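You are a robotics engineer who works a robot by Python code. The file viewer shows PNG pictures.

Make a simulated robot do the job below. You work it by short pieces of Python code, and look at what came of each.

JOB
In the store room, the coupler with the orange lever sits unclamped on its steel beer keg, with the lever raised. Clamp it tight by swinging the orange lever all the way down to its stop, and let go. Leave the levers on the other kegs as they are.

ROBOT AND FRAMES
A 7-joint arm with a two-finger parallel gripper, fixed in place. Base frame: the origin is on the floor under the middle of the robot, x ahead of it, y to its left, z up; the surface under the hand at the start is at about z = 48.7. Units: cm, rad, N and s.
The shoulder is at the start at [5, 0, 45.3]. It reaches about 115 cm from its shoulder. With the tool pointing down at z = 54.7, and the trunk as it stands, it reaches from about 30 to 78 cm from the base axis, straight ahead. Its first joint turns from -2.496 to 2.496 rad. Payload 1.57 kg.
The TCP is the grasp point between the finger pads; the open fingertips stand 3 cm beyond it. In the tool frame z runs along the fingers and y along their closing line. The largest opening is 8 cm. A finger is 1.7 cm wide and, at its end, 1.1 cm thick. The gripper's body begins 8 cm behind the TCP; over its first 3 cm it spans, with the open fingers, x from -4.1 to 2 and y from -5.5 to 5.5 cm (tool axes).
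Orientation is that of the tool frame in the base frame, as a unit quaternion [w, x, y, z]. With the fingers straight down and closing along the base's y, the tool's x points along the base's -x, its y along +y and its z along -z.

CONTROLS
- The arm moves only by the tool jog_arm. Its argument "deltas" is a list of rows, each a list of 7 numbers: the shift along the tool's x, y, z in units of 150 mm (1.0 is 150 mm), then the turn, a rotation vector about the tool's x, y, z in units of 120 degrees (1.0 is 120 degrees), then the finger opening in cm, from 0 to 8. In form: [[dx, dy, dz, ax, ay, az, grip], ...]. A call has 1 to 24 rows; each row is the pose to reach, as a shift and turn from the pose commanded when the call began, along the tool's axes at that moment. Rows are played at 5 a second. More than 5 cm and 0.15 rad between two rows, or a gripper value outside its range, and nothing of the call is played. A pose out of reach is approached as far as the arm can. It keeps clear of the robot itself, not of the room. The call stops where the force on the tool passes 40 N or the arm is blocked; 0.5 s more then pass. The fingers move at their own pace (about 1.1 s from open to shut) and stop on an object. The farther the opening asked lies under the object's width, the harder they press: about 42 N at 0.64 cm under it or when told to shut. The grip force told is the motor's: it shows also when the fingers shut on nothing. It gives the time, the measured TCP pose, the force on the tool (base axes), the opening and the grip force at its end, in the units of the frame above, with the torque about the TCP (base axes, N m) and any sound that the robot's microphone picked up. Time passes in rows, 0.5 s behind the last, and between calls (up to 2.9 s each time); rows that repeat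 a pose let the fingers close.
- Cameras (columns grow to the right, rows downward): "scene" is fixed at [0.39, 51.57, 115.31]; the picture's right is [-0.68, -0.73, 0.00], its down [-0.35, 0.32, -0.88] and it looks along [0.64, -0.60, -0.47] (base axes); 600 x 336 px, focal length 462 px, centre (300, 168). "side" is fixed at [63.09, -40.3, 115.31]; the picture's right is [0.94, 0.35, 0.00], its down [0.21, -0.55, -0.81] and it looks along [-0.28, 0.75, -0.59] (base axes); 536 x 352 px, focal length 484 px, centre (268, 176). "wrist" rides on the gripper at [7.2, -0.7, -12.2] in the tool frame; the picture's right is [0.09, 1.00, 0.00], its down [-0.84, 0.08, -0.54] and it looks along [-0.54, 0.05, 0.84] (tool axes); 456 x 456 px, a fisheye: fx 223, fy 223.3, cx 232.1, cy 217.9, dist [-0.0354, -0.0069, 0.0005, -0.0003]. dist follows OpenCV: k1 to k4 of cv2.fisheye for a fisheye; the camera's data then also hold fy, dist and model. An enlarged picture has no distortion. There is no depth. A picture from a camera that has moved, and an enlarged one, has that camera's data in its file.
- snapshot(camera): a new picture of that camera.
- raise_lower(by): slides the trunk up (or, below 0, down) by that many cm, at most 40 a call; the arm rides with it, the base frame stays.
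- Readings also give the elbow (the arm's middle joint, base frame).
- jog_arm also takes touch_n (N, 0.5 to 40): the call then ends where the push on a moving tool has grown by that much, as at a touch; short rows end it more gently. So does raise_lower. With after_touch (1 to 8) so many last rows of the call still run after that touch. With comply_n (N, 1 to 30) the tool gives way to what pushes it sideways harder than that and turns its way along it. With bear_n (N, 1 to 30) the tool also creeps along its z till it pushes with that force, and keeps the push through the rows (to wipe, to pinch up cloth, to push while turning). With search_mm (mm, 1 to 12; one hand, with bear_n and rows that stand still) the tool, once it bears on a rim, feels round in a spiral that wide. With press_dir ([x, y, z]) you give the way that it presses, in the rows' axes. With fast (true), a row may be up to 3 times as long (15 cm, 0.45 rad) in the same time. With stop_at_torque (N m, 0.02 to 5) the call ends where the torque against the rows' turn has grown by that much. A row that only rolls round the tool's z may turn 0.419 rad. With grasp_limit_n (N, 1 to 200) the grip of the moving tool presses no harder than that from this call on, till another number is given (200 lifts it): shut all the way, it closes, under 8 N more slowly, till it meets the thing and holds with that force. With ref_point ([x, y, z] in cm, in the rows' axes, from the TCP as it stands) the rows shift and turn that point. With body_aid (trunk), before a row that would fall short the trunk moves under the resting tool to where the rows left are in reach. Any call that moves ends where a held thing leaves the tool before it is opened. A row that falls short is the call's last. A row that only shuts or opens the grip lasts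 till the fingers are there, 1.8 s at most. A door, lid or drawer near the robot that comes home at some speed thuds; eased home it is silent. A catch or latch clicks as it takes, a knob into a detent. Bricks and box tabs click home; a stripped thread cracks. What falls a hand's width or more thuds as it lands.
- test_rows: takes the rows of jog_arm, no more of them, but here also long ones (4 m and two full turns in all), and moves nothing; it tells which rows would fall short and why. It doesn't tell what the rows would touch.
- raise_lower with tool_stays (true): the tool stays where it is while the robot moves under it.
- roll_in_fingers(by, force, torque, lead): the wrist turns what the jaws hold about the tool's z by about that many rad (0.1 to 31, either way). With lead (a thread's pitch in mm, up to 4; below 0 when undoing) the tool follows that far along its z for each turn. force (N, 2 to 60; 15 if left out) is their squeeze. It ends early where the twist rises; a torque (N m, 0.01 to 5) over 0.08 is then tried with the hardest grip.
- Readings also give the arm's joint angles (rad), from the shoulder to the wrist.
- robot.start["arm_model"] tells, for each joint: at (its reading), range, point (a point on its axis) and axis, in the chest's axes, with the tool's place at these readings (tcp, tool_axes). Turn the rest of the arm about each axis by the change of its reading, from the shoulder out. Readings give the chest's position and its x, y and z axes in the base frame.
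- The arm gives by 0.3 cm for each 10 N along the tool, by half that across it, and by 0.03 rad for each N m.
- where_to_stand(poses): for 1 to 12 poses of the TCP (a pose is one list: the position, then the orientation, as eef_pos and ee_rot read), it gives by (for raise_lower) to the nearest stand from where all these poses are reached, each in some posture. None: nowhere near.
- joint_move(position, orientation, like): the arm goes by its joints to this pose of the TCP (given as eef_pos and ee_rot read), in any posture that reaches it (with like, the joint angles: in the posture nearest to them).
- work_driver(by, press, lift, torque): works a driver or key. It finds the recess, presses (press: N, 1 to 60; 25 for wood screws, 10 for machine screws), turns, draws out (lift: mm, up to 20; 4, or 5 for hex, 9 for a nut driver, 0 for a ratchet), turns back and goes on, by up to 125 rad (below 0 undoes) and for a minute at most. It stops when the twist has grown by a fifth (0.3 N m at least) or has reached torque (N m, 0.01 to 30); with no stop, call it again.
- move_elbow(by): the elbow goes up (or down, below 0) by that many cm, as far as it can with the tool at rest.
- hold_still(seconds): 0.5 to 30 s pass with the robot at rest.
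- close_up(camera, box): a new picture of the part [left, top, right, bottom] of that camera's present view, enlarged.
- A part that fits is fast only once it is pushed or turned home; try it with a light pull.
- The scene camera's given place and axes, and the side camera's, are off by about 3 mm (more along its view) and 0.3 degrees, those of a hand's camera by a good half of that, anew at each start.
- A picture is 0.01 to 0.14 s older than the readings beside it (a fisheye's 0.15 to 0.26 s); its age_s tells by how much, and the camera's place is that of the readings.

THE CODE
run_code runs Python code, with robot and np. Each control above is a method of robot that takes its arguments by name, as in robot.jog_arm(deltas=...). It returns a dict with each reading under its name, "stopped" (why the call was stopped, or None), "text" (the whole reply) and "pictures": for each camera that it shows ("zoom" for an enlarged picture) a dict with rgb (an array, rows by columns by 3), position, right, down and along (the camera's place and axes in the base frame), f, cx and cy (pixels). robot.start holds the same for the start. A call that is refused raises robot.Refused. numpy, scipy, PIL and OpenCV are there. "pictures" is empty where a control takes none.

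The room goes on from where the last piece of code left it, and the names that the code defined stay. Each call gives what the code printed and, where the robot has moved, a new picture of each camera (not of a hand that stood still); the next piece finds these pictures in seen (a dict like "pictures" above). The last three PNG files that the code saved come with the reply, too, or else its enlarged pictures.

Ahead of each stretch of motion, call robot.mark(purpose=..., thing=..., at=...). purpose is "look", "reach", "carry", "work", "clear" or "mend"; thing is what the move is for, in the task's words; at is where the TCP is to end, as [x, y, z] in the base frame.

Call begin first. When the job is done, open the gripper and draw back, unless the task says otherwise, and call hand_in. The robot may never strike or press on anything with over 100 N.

Request:
begin()

```text
The code runs in /workdir/runs/start0.
t: 0.0
eef_pos: [40.66, 30.77, 79.41]
ee_rot: [0.0, 0.0, 1.0, 0.0]
ft_force: [0.1, 0.5, -0.4]
wrist_torque: [0.02, 0.0, -0.01]
gripper_width: 8.0
finger_force: 0.0
joint angles: [-0.618, 0.098, -0.047, 0.229, 0.098, 0.642, 0.679]
elbow: [22.28, 15.6, 104.05]
trunk travel left (down, up): [-17.3, 3.7]
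chest position: [0.01, 0.16, 53.78]
chest axes: [[1.0, 0.0, -0.0009], [0.0, 1.0, -0.0023], [0.0009, 0.0023, 1.0]]
at 0 s; pictures: scene, wrist, side
```

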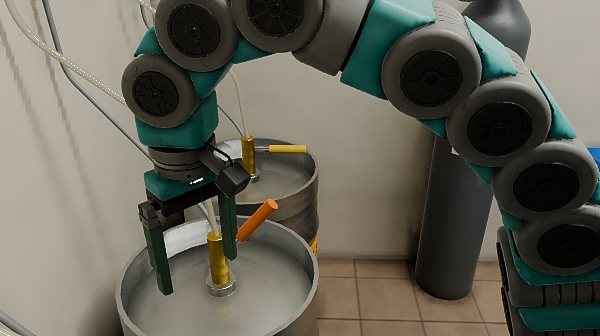

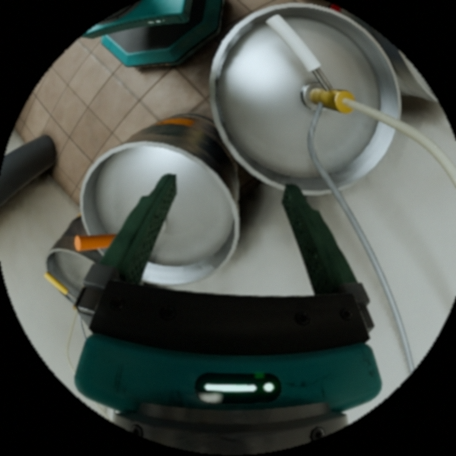

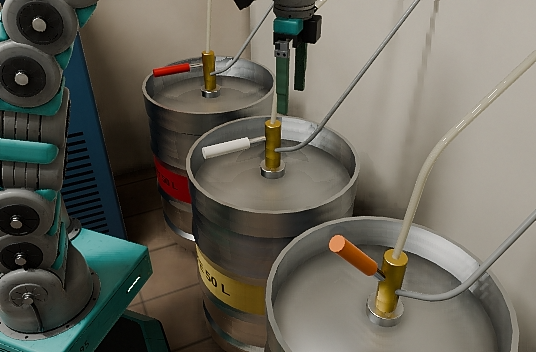

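```python
from PIL import Image
print(robot.start.keys())
print(robot.start['arm_model'])
for k,p in robot.start['pictures'].items():
    print(k,{a:b for a,b in p.items() if a!='rgb'})
z1=robot.close_up(camera='scene',box=[190,185,300,305])
z2=robot.close_up(camera='side',box=[315,220,435,340])
for n,z in (('a',z1),('b',z2)):
    p=z['pictures']['zoom']; print(p['rgb'].shape,{a:b for a,b in p.items() if a!='rgb'})
    Image.fromarray(p['rgb']).save(n+'.png')
```

```text
dict_keys(['stopped', 'text', 't', 'eef_pos', 'ee_rot', 'ft_force', 'wrist_torque', 'gripper_width', 'finger_force', 'joint angles', 'elbow', 'trunk travel left (down, up)', 'chest position', 'chest axes', 'pictures', 'arm_model'])
{'at': [-0.61732, 0.09791, -0.04712, 0.22881, 0.09739, 0.64298, 0.67893], 'range': [[-2.46091, 2.46091], [-0.41888, 0.64577], [-0.62832, 0.62832], [-0.29671, 0.64577], [-2.86234, 2.86234], [-0.68068, 0.68068], [-3.00197, 3.00197]], 'point': [[4.96, -0.1, -8.47], [6.66, 1.06, 14.26], [9.84, 3.72, 28.04], [21.87, 15.25, 50.36], [27.12, 19.47, 52.9], [40.46, 30.25, 47.38], [40.46, 30.27, 41.38]], 'axis': [[0.0009, 0.0023, -1.0], [-1.7365, 2.4463, 0.0041], [1.5616, 1.1095, -0.5748], [-2.3936, 3.1851, -0.3551], [0.7285, 0.5869, 0.3534], [-1.8839, 2.3347, 0.0064], [0.0009, 0.0035, -1.0]], 'slides': [False, False, False, False, False, False, False], 'tcp': [40.48, 30.33, 25.88], 'tool_axes': [[-1.0, 0.0001, -0.0009], [0.0001, 1.0, 0.0035], [0.0009, 0.0035, -1.0]]}
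scene {'position': array([  0.39,  51.57, 115.31]), 'right': array([-0.684 , -0.7295,  0.    ]), 'down': array([-0.3459,  0.3243, -0.8805]), 'along': array([ 0.6423, -0.6023, -0.4741]), 'f': 461.6, 'cx': 300.0, 'cy': 168.0, 'age_s': 0.052}
wrist {'position': array([33.38, 30.01, 91.65]), 'right': array([-9.120e-02,  9.959e-01, -6.000e-04]), 'down': array([0.8375, 0.077 , 0.5411]), 'along': array([ 0.5389,  0.0489, -0.841 ]), 'f': 223.0, 'cx': 232.1, 'cy': 217.9, 'fy': 223.3, 'dist': array([-0.0354, -0.0069,  0.0005, -0.0003]), 'model': 'fisheye', 'age_s': 0.179}
side {'position': array([ 63.09, -40.3 , 115.31]), 'right': array([0.9353, 0.3538, 0.    ]), 'down': array([ 0.2099, -0.5549, -0.805 ]), 'along': array([-0.2848,  0.753 , -0.5932]), 'f': 483.6, 'cx': 268.0, 'cy': 176.0, 'age_s': 0.054}
(336, 600, 3) {'position': array([  0.39,  51.57, 115.31]), 'right': array([-0.684 , -0.7295,  0.    ]), 'down': array([-0.3459,  0.3243, -0.8805]), 'along': array([ 0.6423, -0.6023, -0.4741]), 'f': 1292.4, 'cx': 454.0, 'cy': -47.6, 'age_s': 0.052}
(352, 536, 3) {'position': array([ 63.09, -40.3 , 115.31]), 'right': array([0.9353, 0.3538, 0.    ]), 'down': array([ 0.2099, -0.5549, -0.805 ]), 'along': array([-0.2848,  0.753 , -0.5932]), 'f': 1418.4, 'cx': -45.9, 'cy': -129.1, 'age_s': 0.054}
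at 0 s; pictures: a.png, b.png
```

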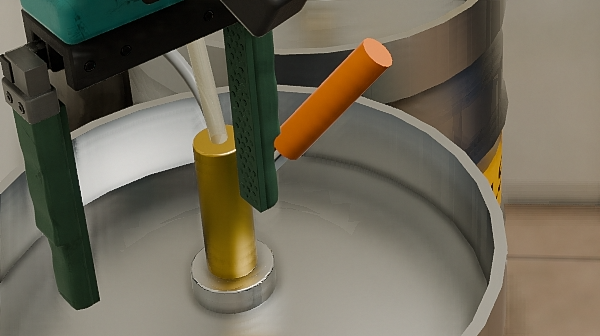

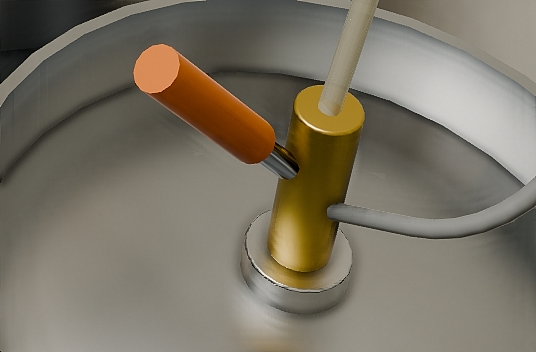

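```python
def zoom(cam,box,n):
    p=robot.close_up(camera=cam,box=box)['pictures']['zoom']
    im=Image.fromarray(p['rgb']); im=im.resize((im.width*2,im.height*2),Image.LANCZOS); im.save(n+'.png')
    print(n,p['rgb'].shape,p['f'],p['cx'],p['cy'])
    return p
A=zoom('scene',[190,195,300,257],'a')
B=zoom('side',[322,230,418,293],'b')
C=zoom('side',[195,115,300,184],'c')
```

```text
a (336, 600, 3) 2501.4 598.1 -146.3
b (352, 536, 3) 2699.9 -301.5 -301.4
c (352, 536, 3) 2466.8 372.6 311.2
at 0 s; pictures: a.png, b.png, c.png
```

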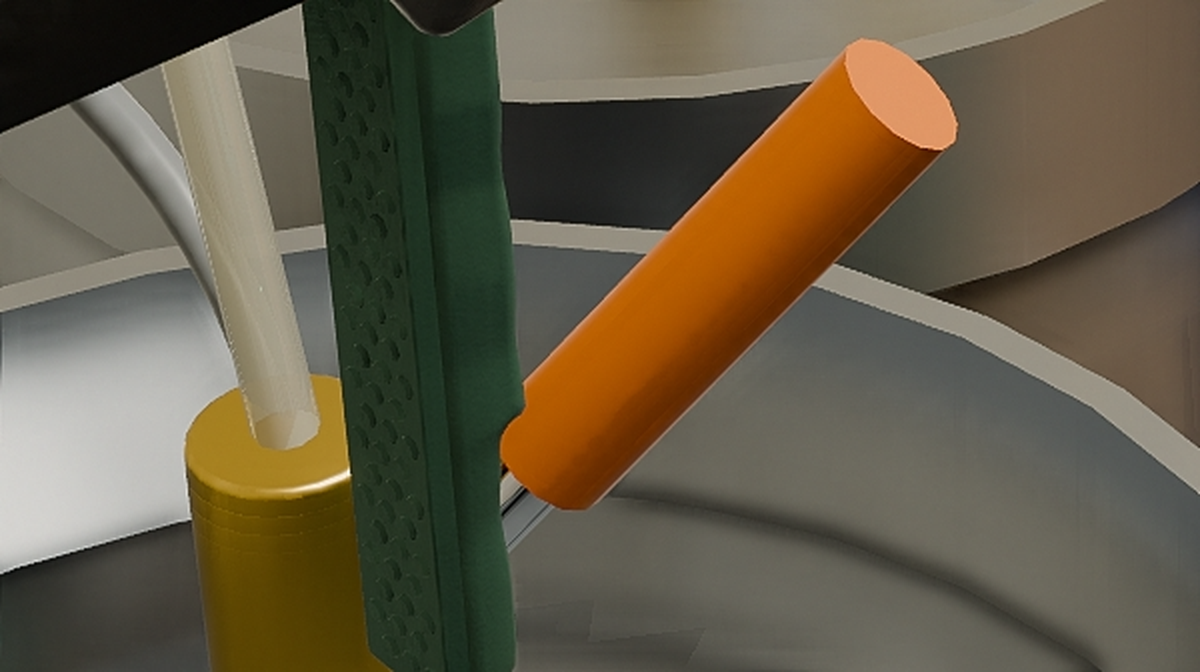

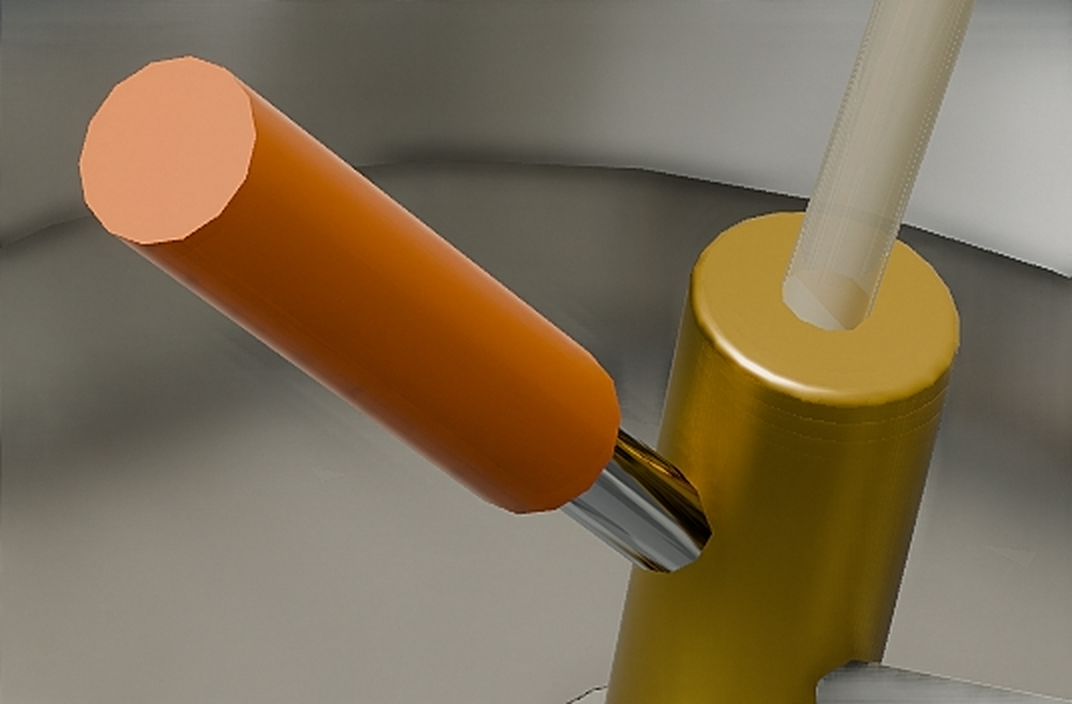

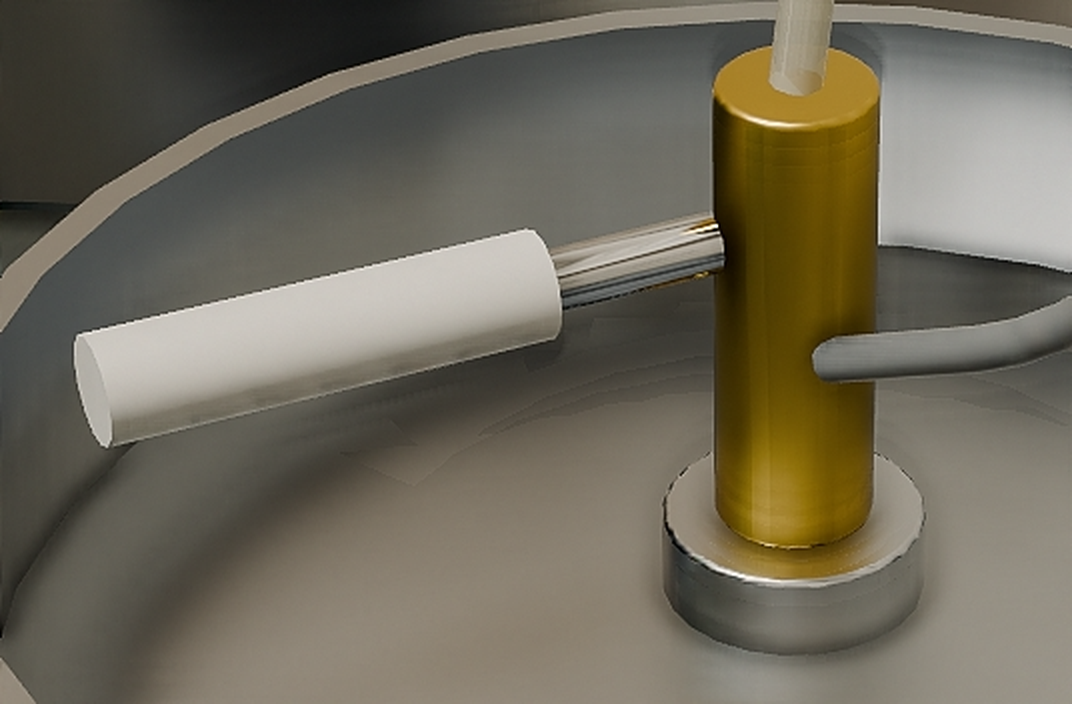

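```python
def ray(p,u,v,s=1):
    u=u/s; v=v/s
    d=p['along']+p['right']*(u-p['cx'])/p['f']+p['down']*(v-p['cy'])/p['f']
    return np.array(p['position'],float), d/np.linalg.norm(d)
def tri(*rs):
    M=np.zeros((3,3));b=np.zeros(3)
    for o,d in rs:
        P=np.eye(3)-np.outer(d,d);M+=P;b+=P@o
    x=np.linalg.solve(M,b)
    return x,[np.linalg.norm(np.cross(x-o,d)) for o,d in rs]
def proj(p,x,s=1):
    d=np.array(x)-p['position']; z=d@p['along']
    return np.array([p['cx']+p['f']*(d@p['right'])/z,p['cy']+p['f']*(d@p['down'])/z])*s
def atz(r,z):
    o,d=r; return o+d*(z-o[2])/d[2]
np.set_printoptions(precision=3,suppress=True)
tip=tri(ray(A,901,95,2),ray(B,167,150,2));print('tip',tip)
top=tri(ray(A,286,430,2),ray(B,826,301,2));print('top',top)
hb=tri(ray(A,553,455,2),ray(B,540,428,2));print('handle base',hb)
a=z1['pictures']['zoom'];b=z2['pictures']['zoom']
col=tri(ray(a,233,266),ray(b,297,250));print('collar',col)
d=tip[0]-hb[0];print(d,np.linalg.norm(d),np.degrees(np.arctan2(d[2],np.hypot(d[0],d[1]))),np.degrees(np.arctan2(d[1],d[0])))
d=tip[0]-top[0];print(d,np.degrees(np.arctan2(d[1],d[0])),np.hypot(d[0],d[1]))
print('dia',185/2/2699.9*((tip[0]-B['position'])@B['along']), 'body',265/2/2699.9*((top[0]-B['position'])@B['along']))
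Image.fromarray(robot.start['pictures']['wrist']['rgb']).resize((1140,1140),Image.LANCZOS).save('w.png')
Image.fromarray(robot.start['pictures']['side']['rgb']).resize((1340,880),Image.LANCZOS).save('s.png')
Image.fromarray(robot.start['pictures']['scene']['rgb']).resize((1500,840),Image.LANCZOS).save('sc.png')
```

```text
tip (array([55.296,  6.701, 69.77 ]), [np.float64(0.1357710376502732), np.float64(0.13577103765029028)])
top (array([63.048, 14.47 , 62.572]), [np.float64(0.16051372542609085), np.float64(0.16051372542610468)])
handle base (array([59.83 , 11.176, 62.15 ]), [np.float64(0.09442923118404467), np.float64(0.09442923118404048)])
collar (array([63.001, 14.442, 51.361]), [np.float64(0.15669388146610302), np.float64(0.15669388146610566)])
[-4.533 -4.475  7.62 ] 9.931669613659894 50.10707825543451 -135.3712807683137
[-7.752 -7.77   7.198] -134.93436743684424 10.975316506999494
dia 2.214113996944873 body 3.55987919957606
at 0 s; pictures: w.png, s.png, sc.png
```

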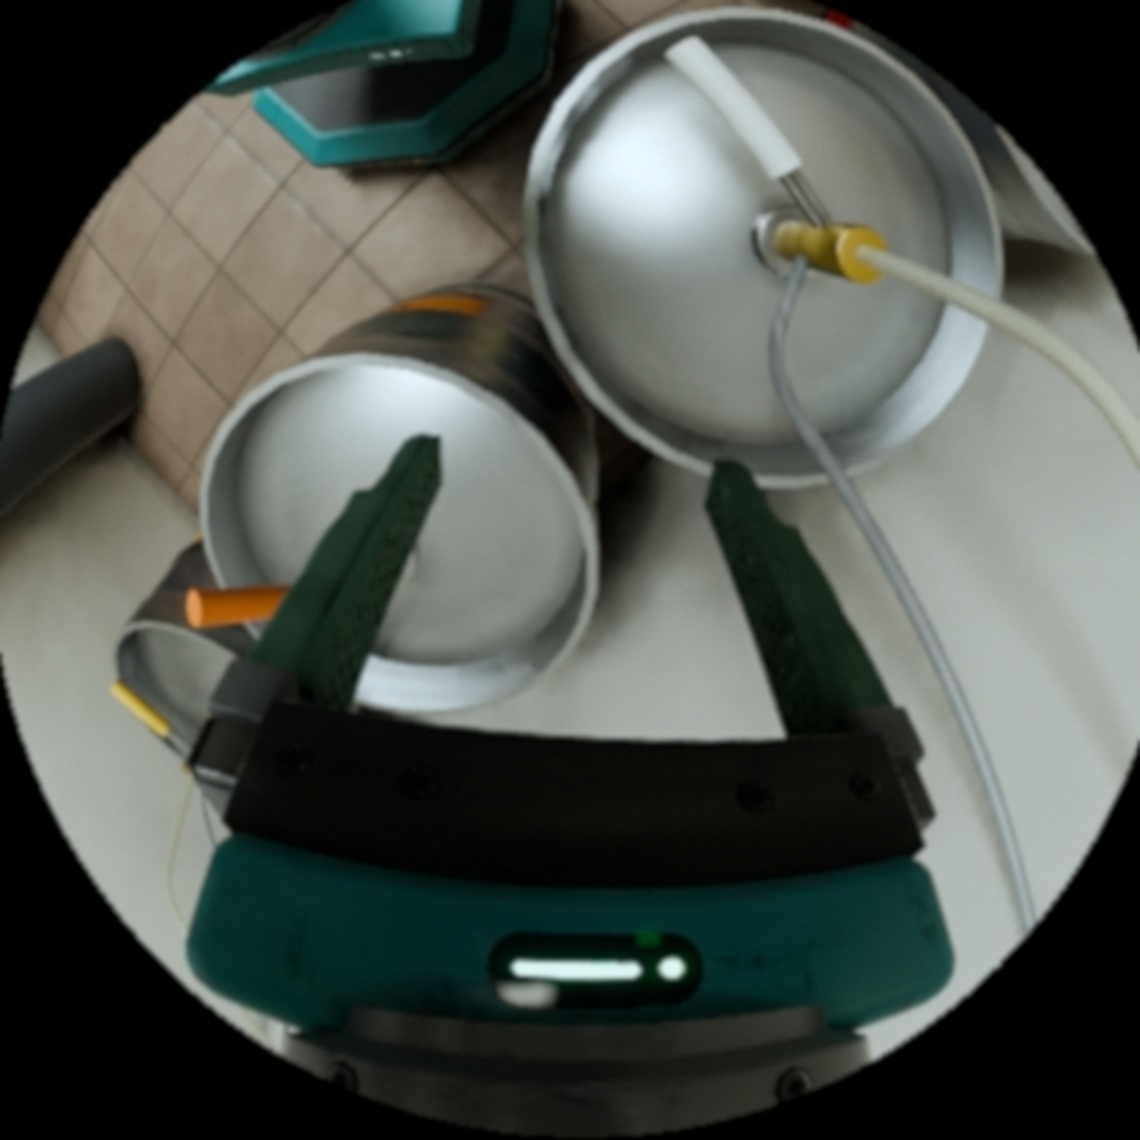

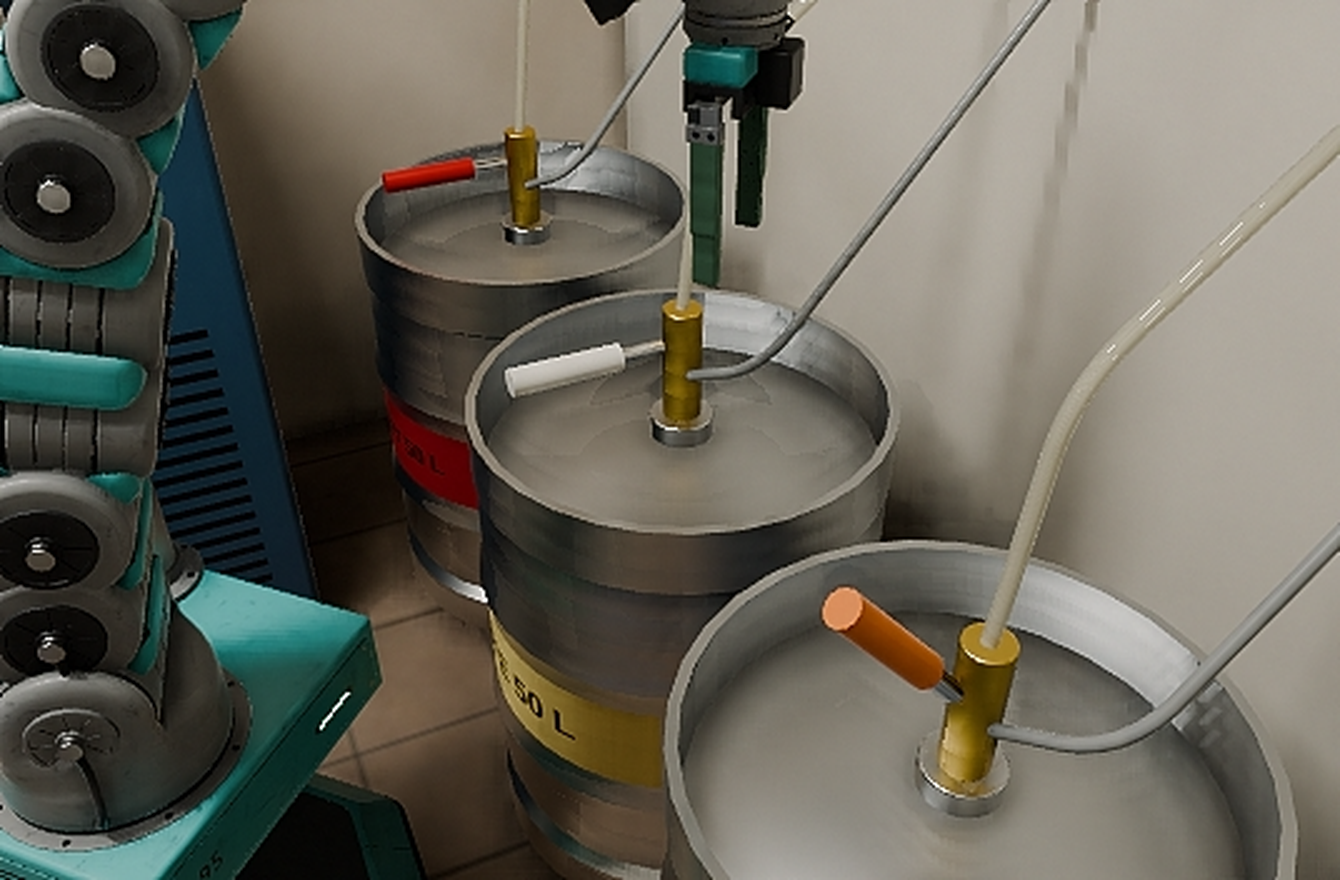

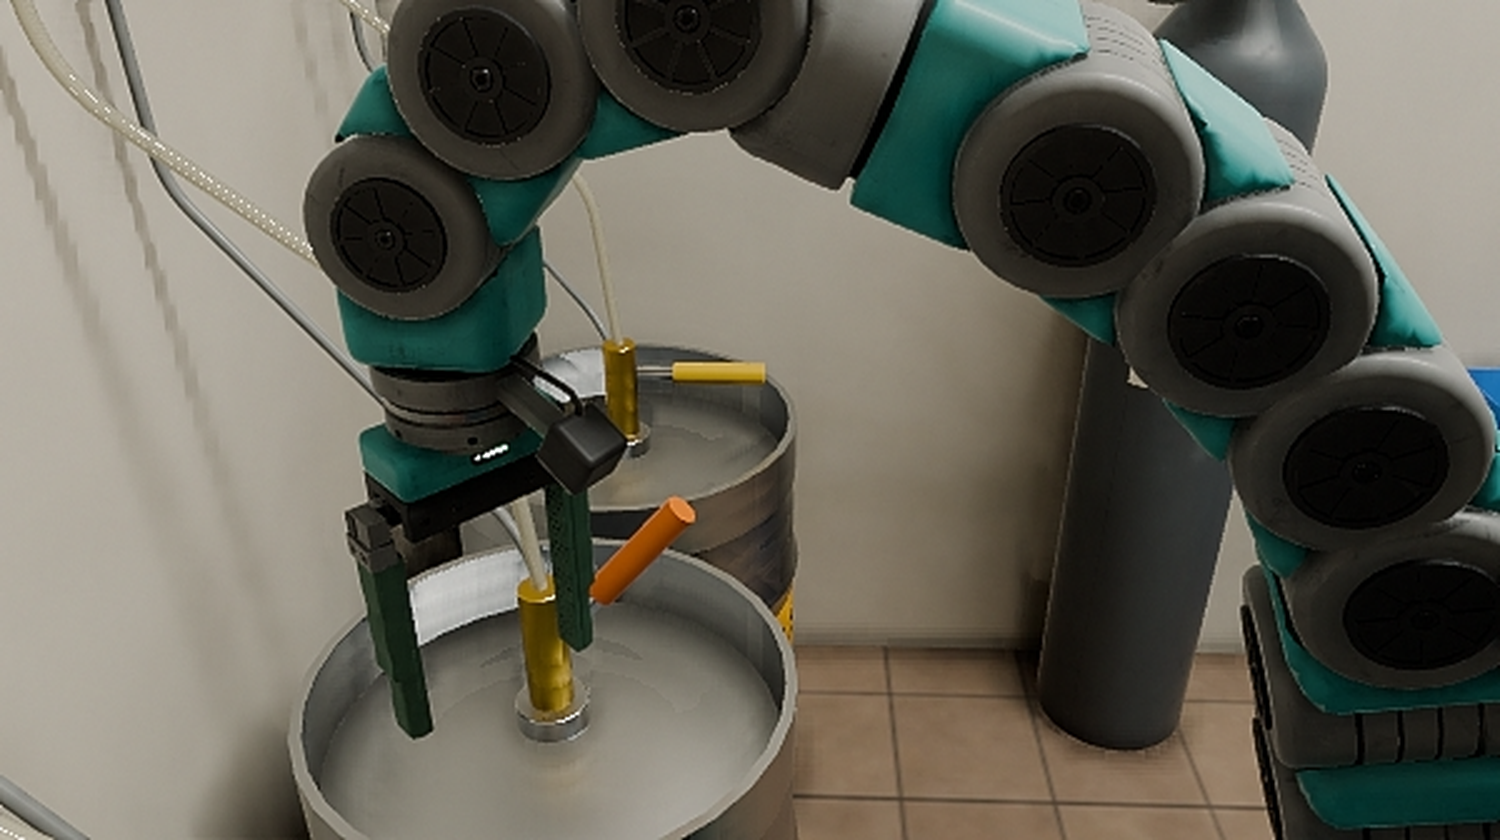

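```python
import cv2
W=robot.start['pictures']['wrist']
def fray(p,u,v,s=1):
    K=np.array([[p['f'],0,p['cx']],[0,p['fy'],p['cy']],[0,0,1]])
    q=cv2.fisheye.undistortPoints(np.array([[[u/s,v/s]]],float),K,np.array(p['dist']))[0,0]
    d=p['along']+p['right']*q[0]+p['down']*q[1]
    return np.array(p['position'],float),d/np.linalg.norm(d)
wt=tri(ray(C,797,82,2),fray(W,864,253,2.5));print('white top',wt, atz(ray(C,797,82,2),62.57))
we=tri(ray(C,94,390,2),fray(W,682,47,2.5));print('white end',we)
wb=tri(ray(C,545,284,2),fray(W,788,172,2.5));print('white base',wb)
for q in (we,wb):
    d=q[0]-wt[0];print(np.hypot(d[0],d[1]),d[2],np.degrees(np.arctan2(d[1],d[0])))
print(np.linalg.norm(we[0]-wb[0]))
# rim of orange keg
S=robot.start['pictures']['side'];SC=robot.start['pictures']['scene']
for z in (53,54,55,56,57):
    print(z,[round(float(np.linalg.norm((atz(ray(S,u,v,2.5),z)-top[0])[:2])),1) for u,v in [(668,750),(940,545),(1290,850),(760,588)]],[round(float(np.linalg.norm((atz(ray(SC,u,v,2.5),z)-top[0])[:2])),1) for u,v in [(295,735),(790,700),(620,542),(690,818)]])
Y=zoom('scene',[230,125,320,190],'a')
R_=zoom('side',[145,40,230,102],'b')
WZ=zoom('wrist',[255,5,365,125],'c')
```

```text
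white top (array([31.619, 45.826, 62.071]), [np.float64(0.07510359525090171), np.float64(0.07510359525089828)]) [31.973 45.072 62.57 ]
white end (array([20.288, 34.664, 58.479]), [np.float64(0.005827250712948264), np.float64(0.005827250712948987)])
white base (array([27.455, 41.79 , 58.45 ]), [np.float64(0.0010672761892326862), np.float64(0.0010672761892314292)])
15.905699560739269 -3.5922944277854825 -135.43308664375533
5.79897936918023 -3.620725143211672 -135.8961527920319
10.107058233631875
53 [19.5, 19.6, 19.2, 19.4] [19.4, 19.0, 20.4, 17.9]
54 [19.5, 18.5, 19.0, 18.7] [19.2, 19.1, 19.0, 18.7]
55 [19.6, 17.3, 18.8, 18.0] [19.1, 19.2, 17.6, 19.5]
56 [19.7, 16.2, 18.6, 17.4] [19.1, 19.5, 16.3, 20.2]
57 [19.8, 15.0, 18.5, 16.8] [19.1, 19.7, 14.9, 21.0]
a (336, 600, 3) 2386.0 429.2 222.3
b (352, 536, 3) 2745.4 725.0 772.1
c (456, 456, 3) 224.1 -24.9 480.5
at 0 s; pictures: a.png, b.png, c.png
```

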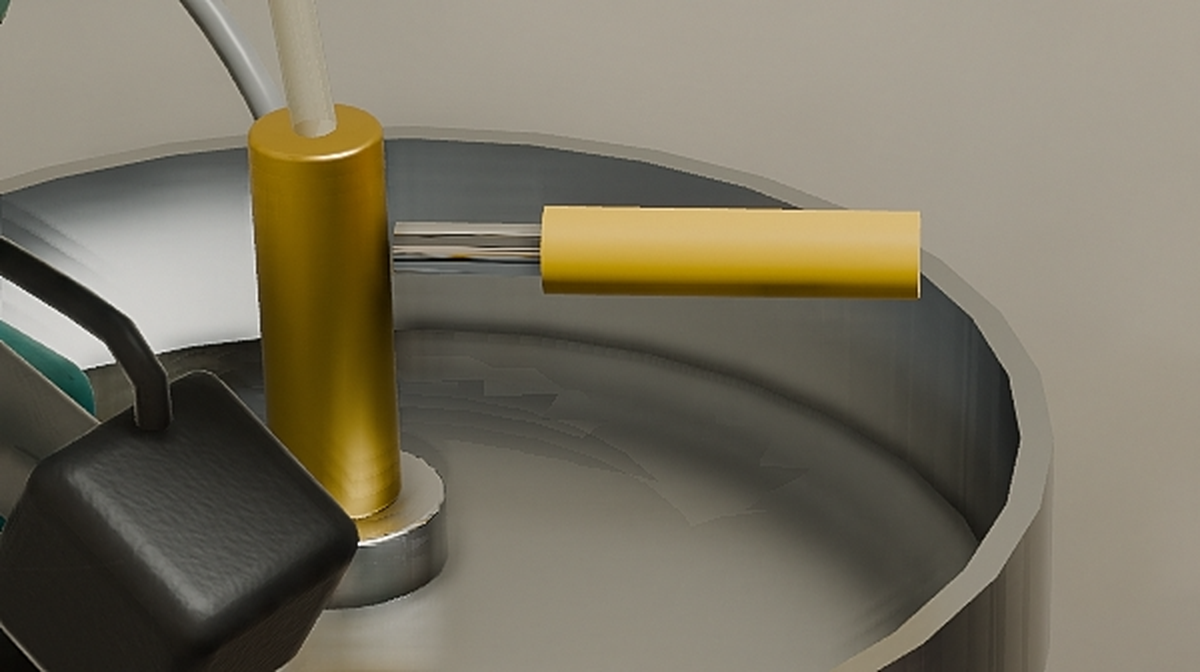

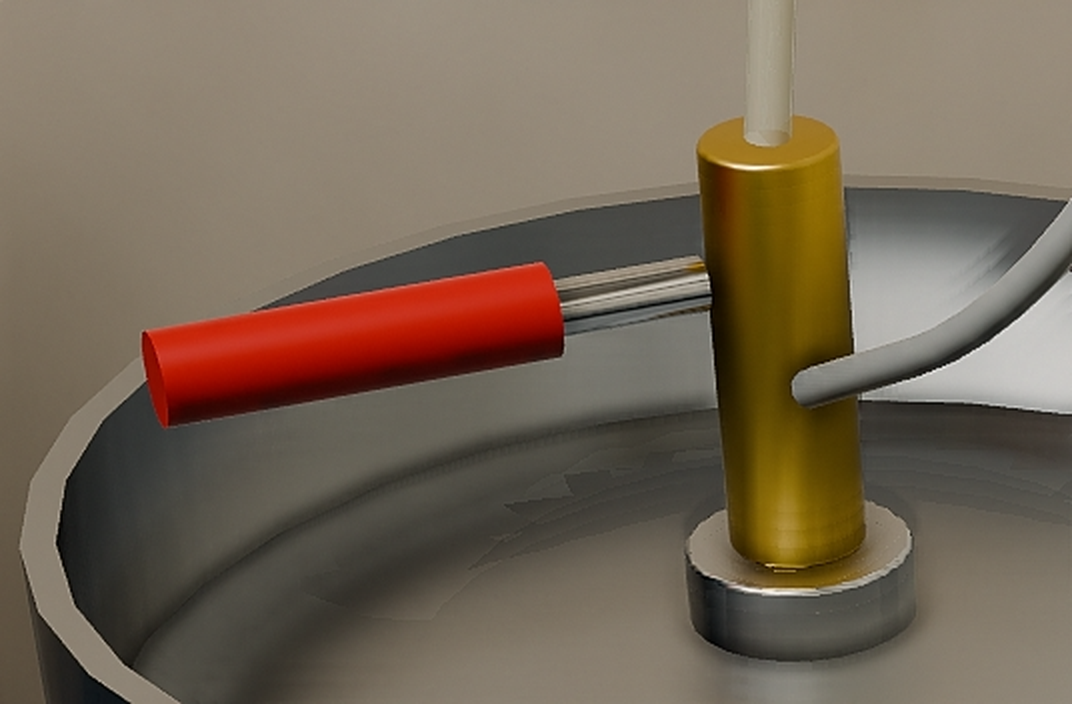

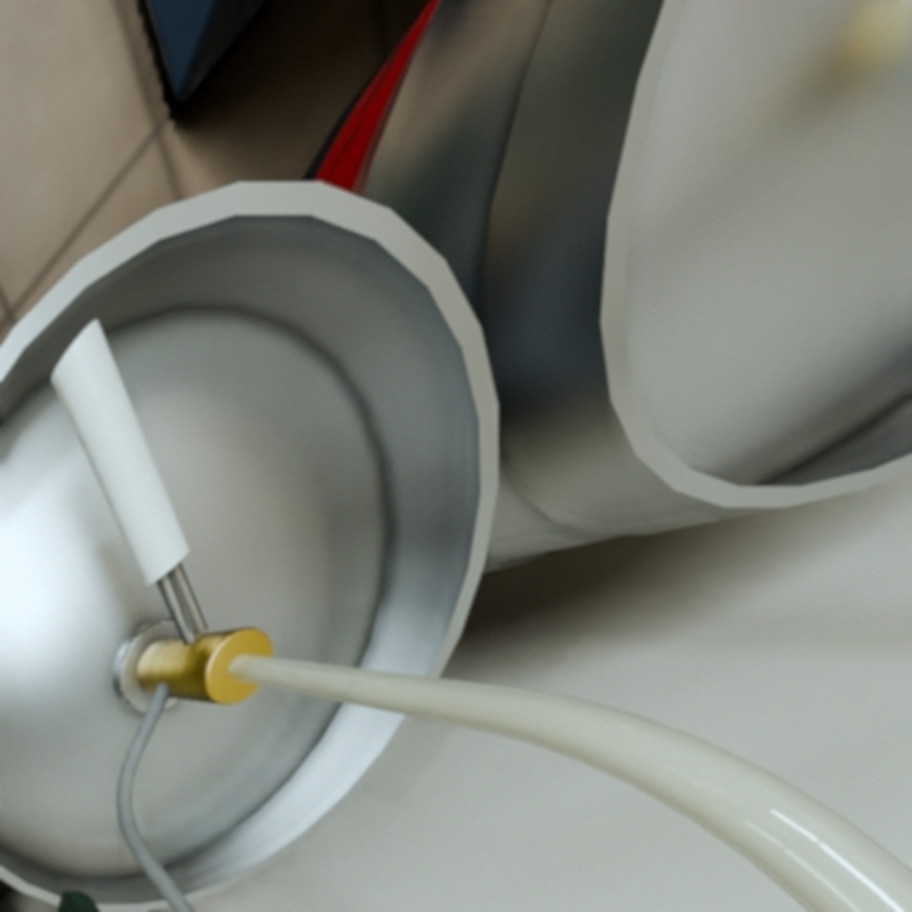

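```python
from scipy.spatial.transform import Rotation as Rot, Slerp
up=np.array([0,0,1.]); az=np.radians(-135.1)
out=np.array([np.cos(az),np.sin(az),0]); 
H=np.array([63.03,14.46,0])+out*1.95+up*59.05
Rg=np.column_stack([out,np.cross(-up,out),-up]); hy=Rg[:,1]
def lev(th,r): return H+r*(out*np.cos(th)+up*np.sin(th))
th0=np.radians(50); print(lev(th0,14),tip[0])
ax=np.cross(up,out)  # positive turn about this lowers the lever
def pose(th,r=11): return lev(th,r), Rot.from_rotvec(ax*(th0-th)).as_matrix()@Rg
def q2R(q): return Rot.from_quat([q[1],q[2],q[3],q[0]]).as_matrix()
def R2q(R):
    q=Rot.from_matrix(R).as_quat(); return [q[3],q[0],q[1],q[2]]
def rows(p0,R0,ps):
    return [[*map(float,R0.T@(p-p0)/15),*map(float,Rot.from_matrix(R0.T@R).as_rotvec()/np.radians(120)),float(g)] for p,R,g in ps]
p0=np.array(robot.start['eef_pos']);R0=q2R(robot.start['ee_rot'])
G=pose(th0)[0]; pre=G+up*8.5
print(G,pose(0))
ps=[(pre,Rg,6),(G,Rg,6)]+[(*pose(np.radians(t)),0) for t in (40,30,20,10,0,-5)]
pe,Re=pose(0); ps.append((pe-Re[:,2]*8+up*4,Re,6))
print(robot.test_rows(deltas=rows(p0,R0,ps))['text'])
```

```text
[55.274  6.731 69.775] [55.296  6.701 69.77 ]
[56.64   8.093 67.476] (array([53.857,  5.319, 59.05 ]), array([[-0.455, -0.706,  0.543],
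       [-0.454,  0.708,  0.541],
       [-0.766, -0.   , -0.643]]))
every row is in reach
at 0 s; pictures: scene, wrist, side
```

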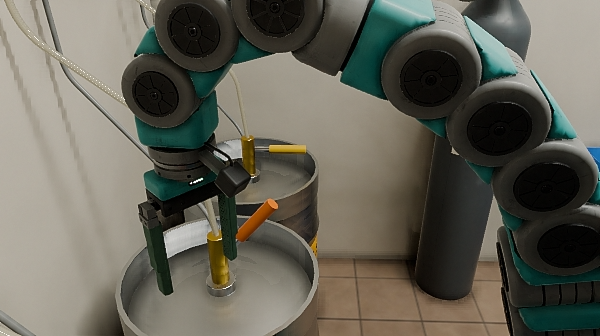

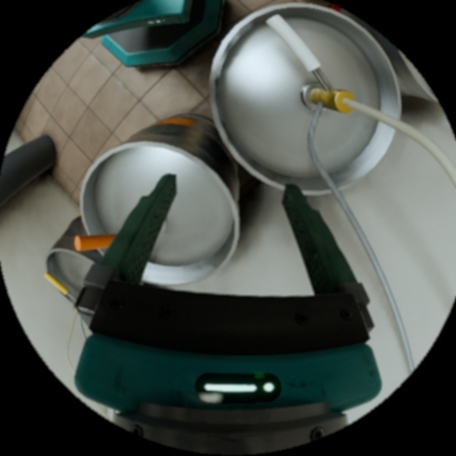

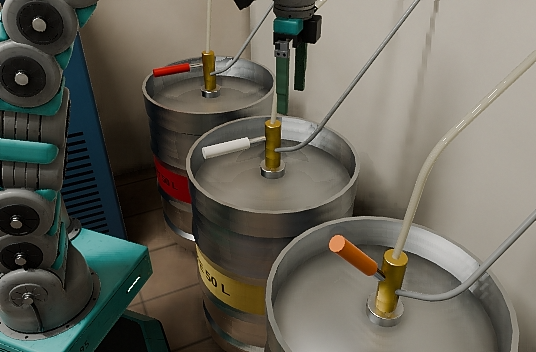

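```python
pre=G+up*7
c1=p0+(pre-p0)*np.array([.5,.5,0]); c2=np.array([pre[0],pre[1],79.4])
sl=Slerp([0,1],Rot.from_matrix([R0,Rg]))
N=14;ps=[]
for i in range(1,N+1):
    t=i/N; s=0.6*(3*t*t-2*t**3)+0.4*t*t
    p=(1-s)**3*p0+3*(1-s)**2*s*c1+3*(1-s)*s*s*c2+s**3*pre
    u=3*t*t-2*t**3
    ps.append((p,sl(u).as_matrix(),8-2*u))
print(np.linalg.norm(np.diff([p0]+[p[0] for p in ps],axis=0),axis=1))
robot.mark(purpose='reach',thing='orange lever',at=G.tolist())
r=robot.jog_arm(deltas=rows(p0,R0,ps));print(r['text'])
cp,cR=pre,Rg
```

```text
[0.449 1.273 1.981 2.558 2.982 3.231 3.289 3.154 2.845 2.405 1.903 1.431
 1.085 0.9  ]
t: 3.8
eef_pos: [56.37, 7.87, 74.45]
ee_rot: [0.0, -0.383, 0.924, -0.002]
ft_force: [-0.2, -1.1, 0.4]
wrist_torque: [0.0, 0.01, 0.01]
gripper_width: 6.09
finger_force: 0.1
joint angles: [-0.414, 0.133, 0.147, 0.22, -0.284, 0.613, -0.562]
elbow: [32.49, 2.67, 100.91]
joints allow a turn about the tool's z of: [3.665, -2.443]
trunk travel left (down, up): [-17.3, 3.7]
chest position: [0.05, 0.11, 53.78]
chest axes: [[1.0, 0.0, -0.0016], [0.0, 1.0, -0.0013], [0.0016, 0.0013, 1.0]]
at 4 s; pictures: scene, wrist, side
```

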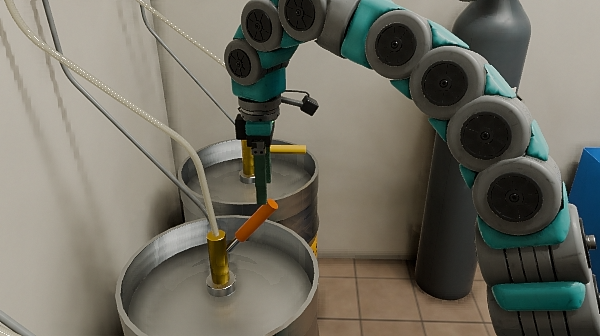

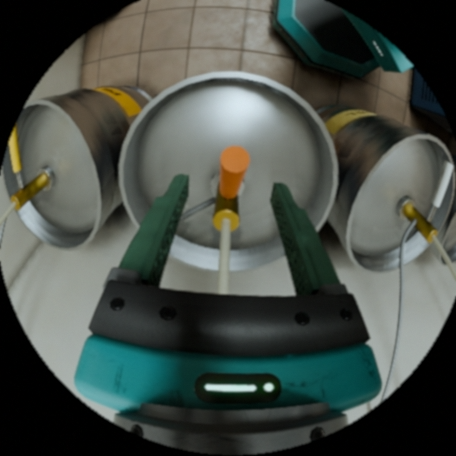

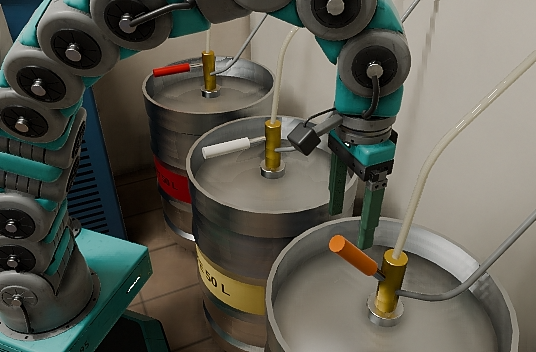

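```python
WZ=zoom('wrist',[170,125,295,250],'c')
A2=zoom('scene',[190,190,305,265],'a')
print(proj(WZ,tip[0],2),proj(WZ,top[0],2))
pm=np.array(r['eef_pos']);Rm=q2R(r['ee_rot'])
for s in(-1,1): print(proj(WZ,pm+Rm@np.array([0.5,s*3.05,3]),2))
print(proj(A2,H,2), pm-cp)
```

```text
c (456, 456, 3) 735.6 226.5 342.3
a (336, 600, 3) 2067.9 535.2 -98.6
[454.817 301.714] [405.286 727.154]
[175.815 422.161]
[720.71  467.843]
[429.39  538.454] [-0.27  -0.223 -0.026]
at 4 s; pictures: c.png, a.png
```

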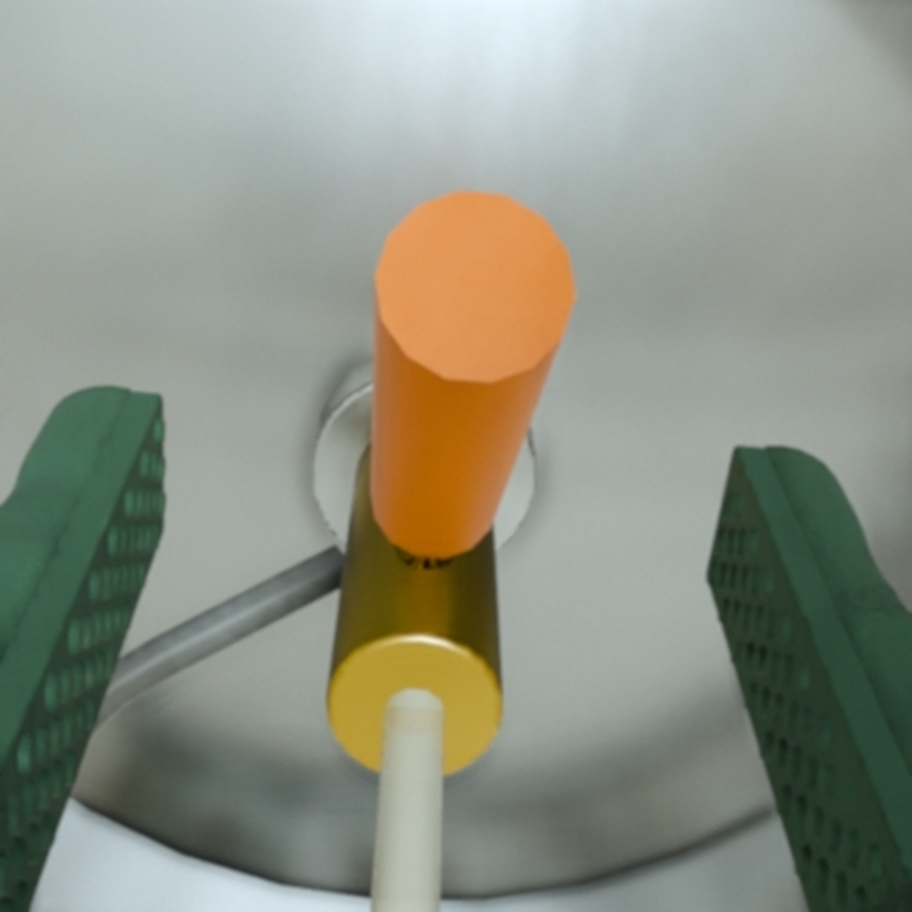

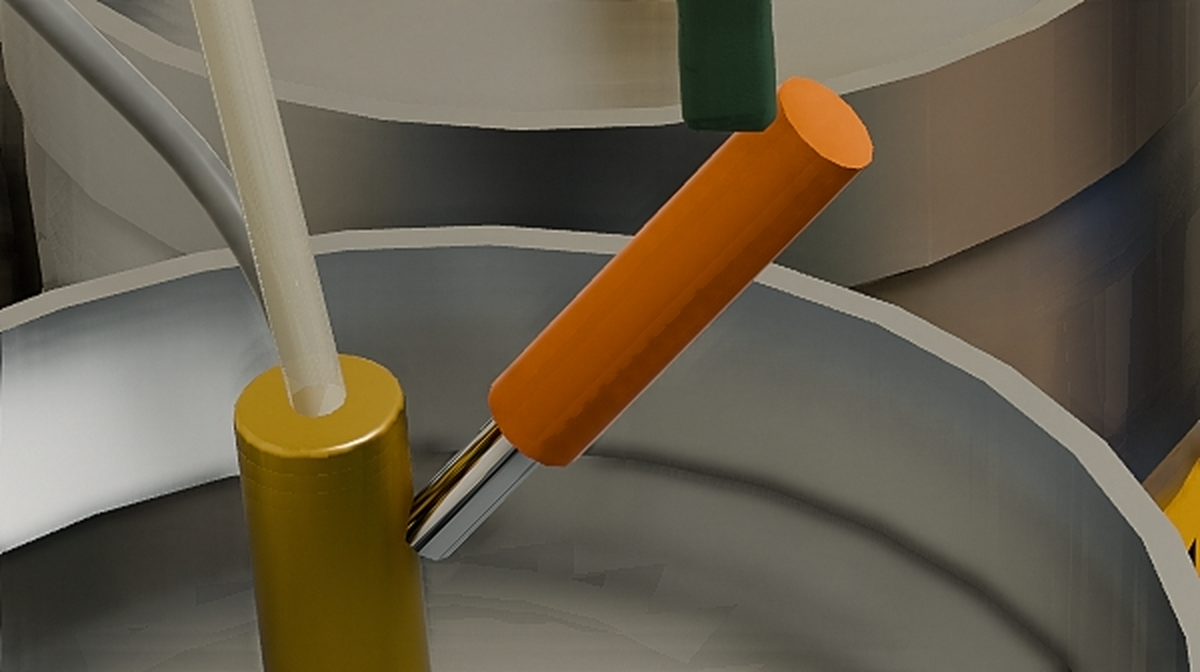

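```python
H=H+hy*0.2
G=pose(th0)[0]
ps=[]
for s,g in zip((.12,.38,.68,.9,1),(6,5.5,5,4.5,4)):
    ps.append((pm+(G-pm)*s,Rg,g))
ps+= [(G,Rg,0)]
r=robot.jog_arm(deltas=rows(pm,cR,ps));print(r['text'])
cp=G
print(G)
WZ=zoom('wrist',[170,125,295,290],'c')
A2=zoom('scene',[190,175,305,265],'a')
```

```text
t: 5.6
eef_pos: [56.71, 8.52, 67.66]
ee_rot: [-0.002, -0.383, 0.924, -0.003]
ft_force: [-8.9, 5.4, 1.9]
wrist_torque: [0.0, 0.29, 0.01]
gripper_width: 2.36
finger_force: 41.7
joint angles: [-0.386, 0.129, 0.155, 0.286, -0.288, 0.531, -0.524]
elbow: [33.77, 2.07, 98.48]
joints allow a turn about the tool's z of: [3.665, -2.618]
trunk travel left (down, up): [-17.3, 3.7]
chest position: [-0.01, 0.14, 53.79]
chest axes: [[1.0, 0.0006, -0.0008], [-0.0006, 1.0, -0.0018], [0.0008, 0.0018, 1.0]]
[56.499  8.234 67.476]
c (456, 456, 3) 564.9 226.8 259.9
a (336, 600, 3) 1723.2 496.0 -26.1
at 6 s; pictures: scene, wrist, side, c.png, a.png
```

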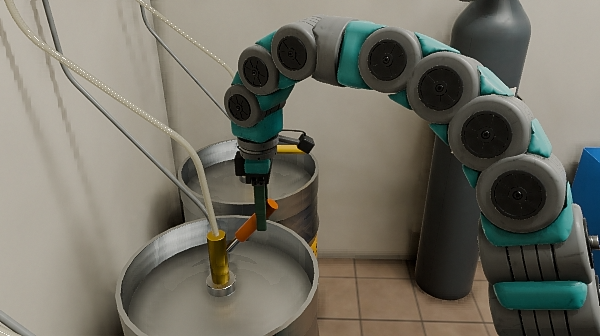

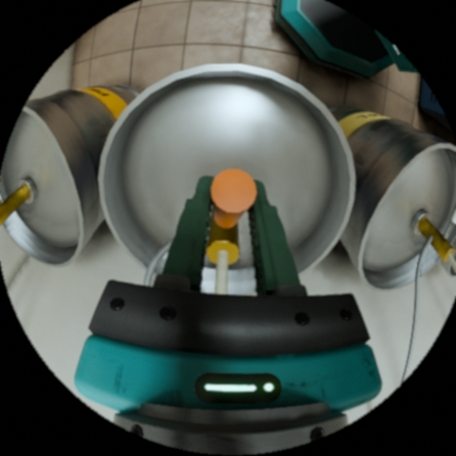

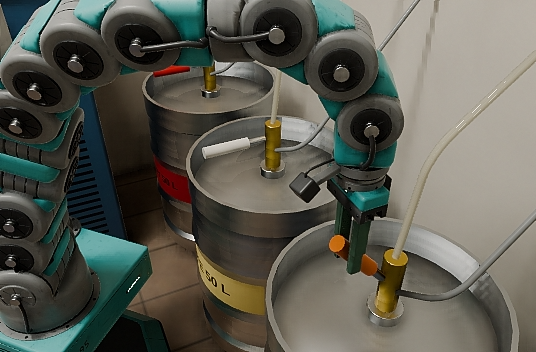

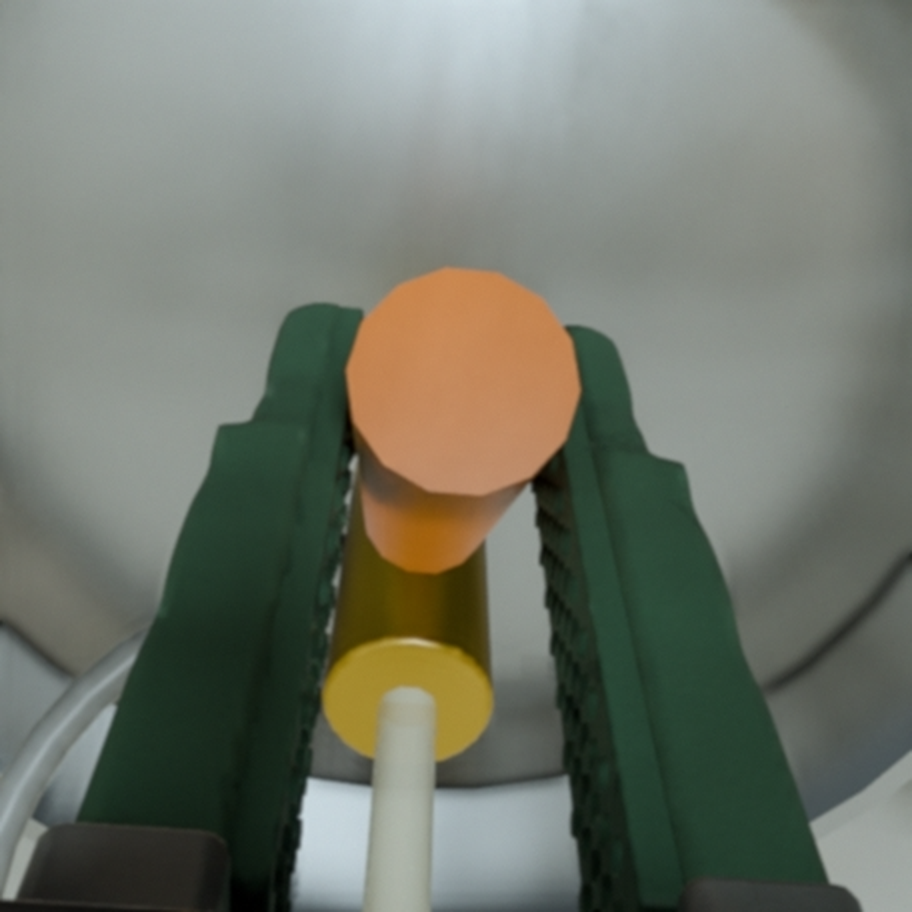

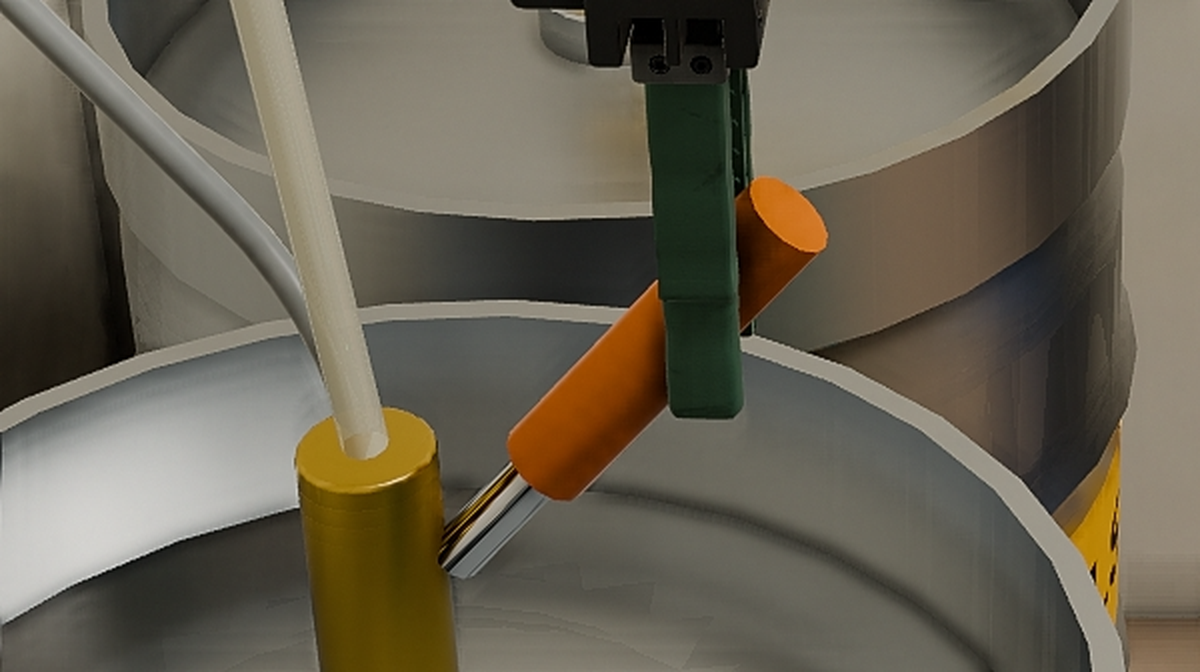

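```python
Pg=np.array(r['eef_pos'])
def arc(a,lat=0.1):
    Q=Rot.from_rotvec(ax*np.radians(a)).as_matrix()
    return H+Q@(Pg-H)+hy*lat, Q@Rg
angs=[1,3,6,9.5,13,16.5,20,23.5,27,30.5,34,37,40,42.5,44.5,46]
ps=[(*arc(a,min(.1,.04*(i+1))),0) for i,a in enumerate(angs)]
robot.mark(purpose='work',thing='orange lever',at=arc(50)[0].tolist())
r=robot.jog_arm(deltas=rows(Pg,Rg,ps));print(r['text'],r['stopped'])
cp,cR=arc(46);print(cp,R2q(cR))
A2=zoom('scene',[195,215,325,300],'a')
B2=zoom('side',[280,240,420,350],'b')
```

```text
t: 9.1
eef_pos: [53.5, 5.44, 60.14]
ee_rot: [0.362, -0.356, 0.849, 0.145]
ft_force: [-4.6, -1.9, 0.6]
wrist_torque: [0.04, 0.25, 0.61]
gripper_width: 2.36
finger_force: 42.1
joint angles: [0.138, 0.023, 0.468, 0.572, -0.557, 0.129, -0.733]
elbow: [22.23, -18.02, 89.36]
joints allow a turn about the tool's z of: [5.061, -2.618]
trunk travel left (down, up): [-17.3, 3.7]
chest position: [0.0, -0.04, 53.67]
chest axes: [[1.0, 0.0002, -0.0003], [-0.0002, 1.0, -0.0001], [0.0003, 0.0001, 1.0]] None
[53.706  5.667 60.197] [np.float64(0.3611188411938027), np.float64(-0.3515196777314027), np.float64(0.8507426763699524), np.float64(0.14921125059909665)]
a (336, 600, 3) 1824.6 458.1 -185.8
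b (352, 536, 3) 1547.4 5.6 -204.8
at 9 s; pictures: scene, wrist, side, a.png, b.png
```

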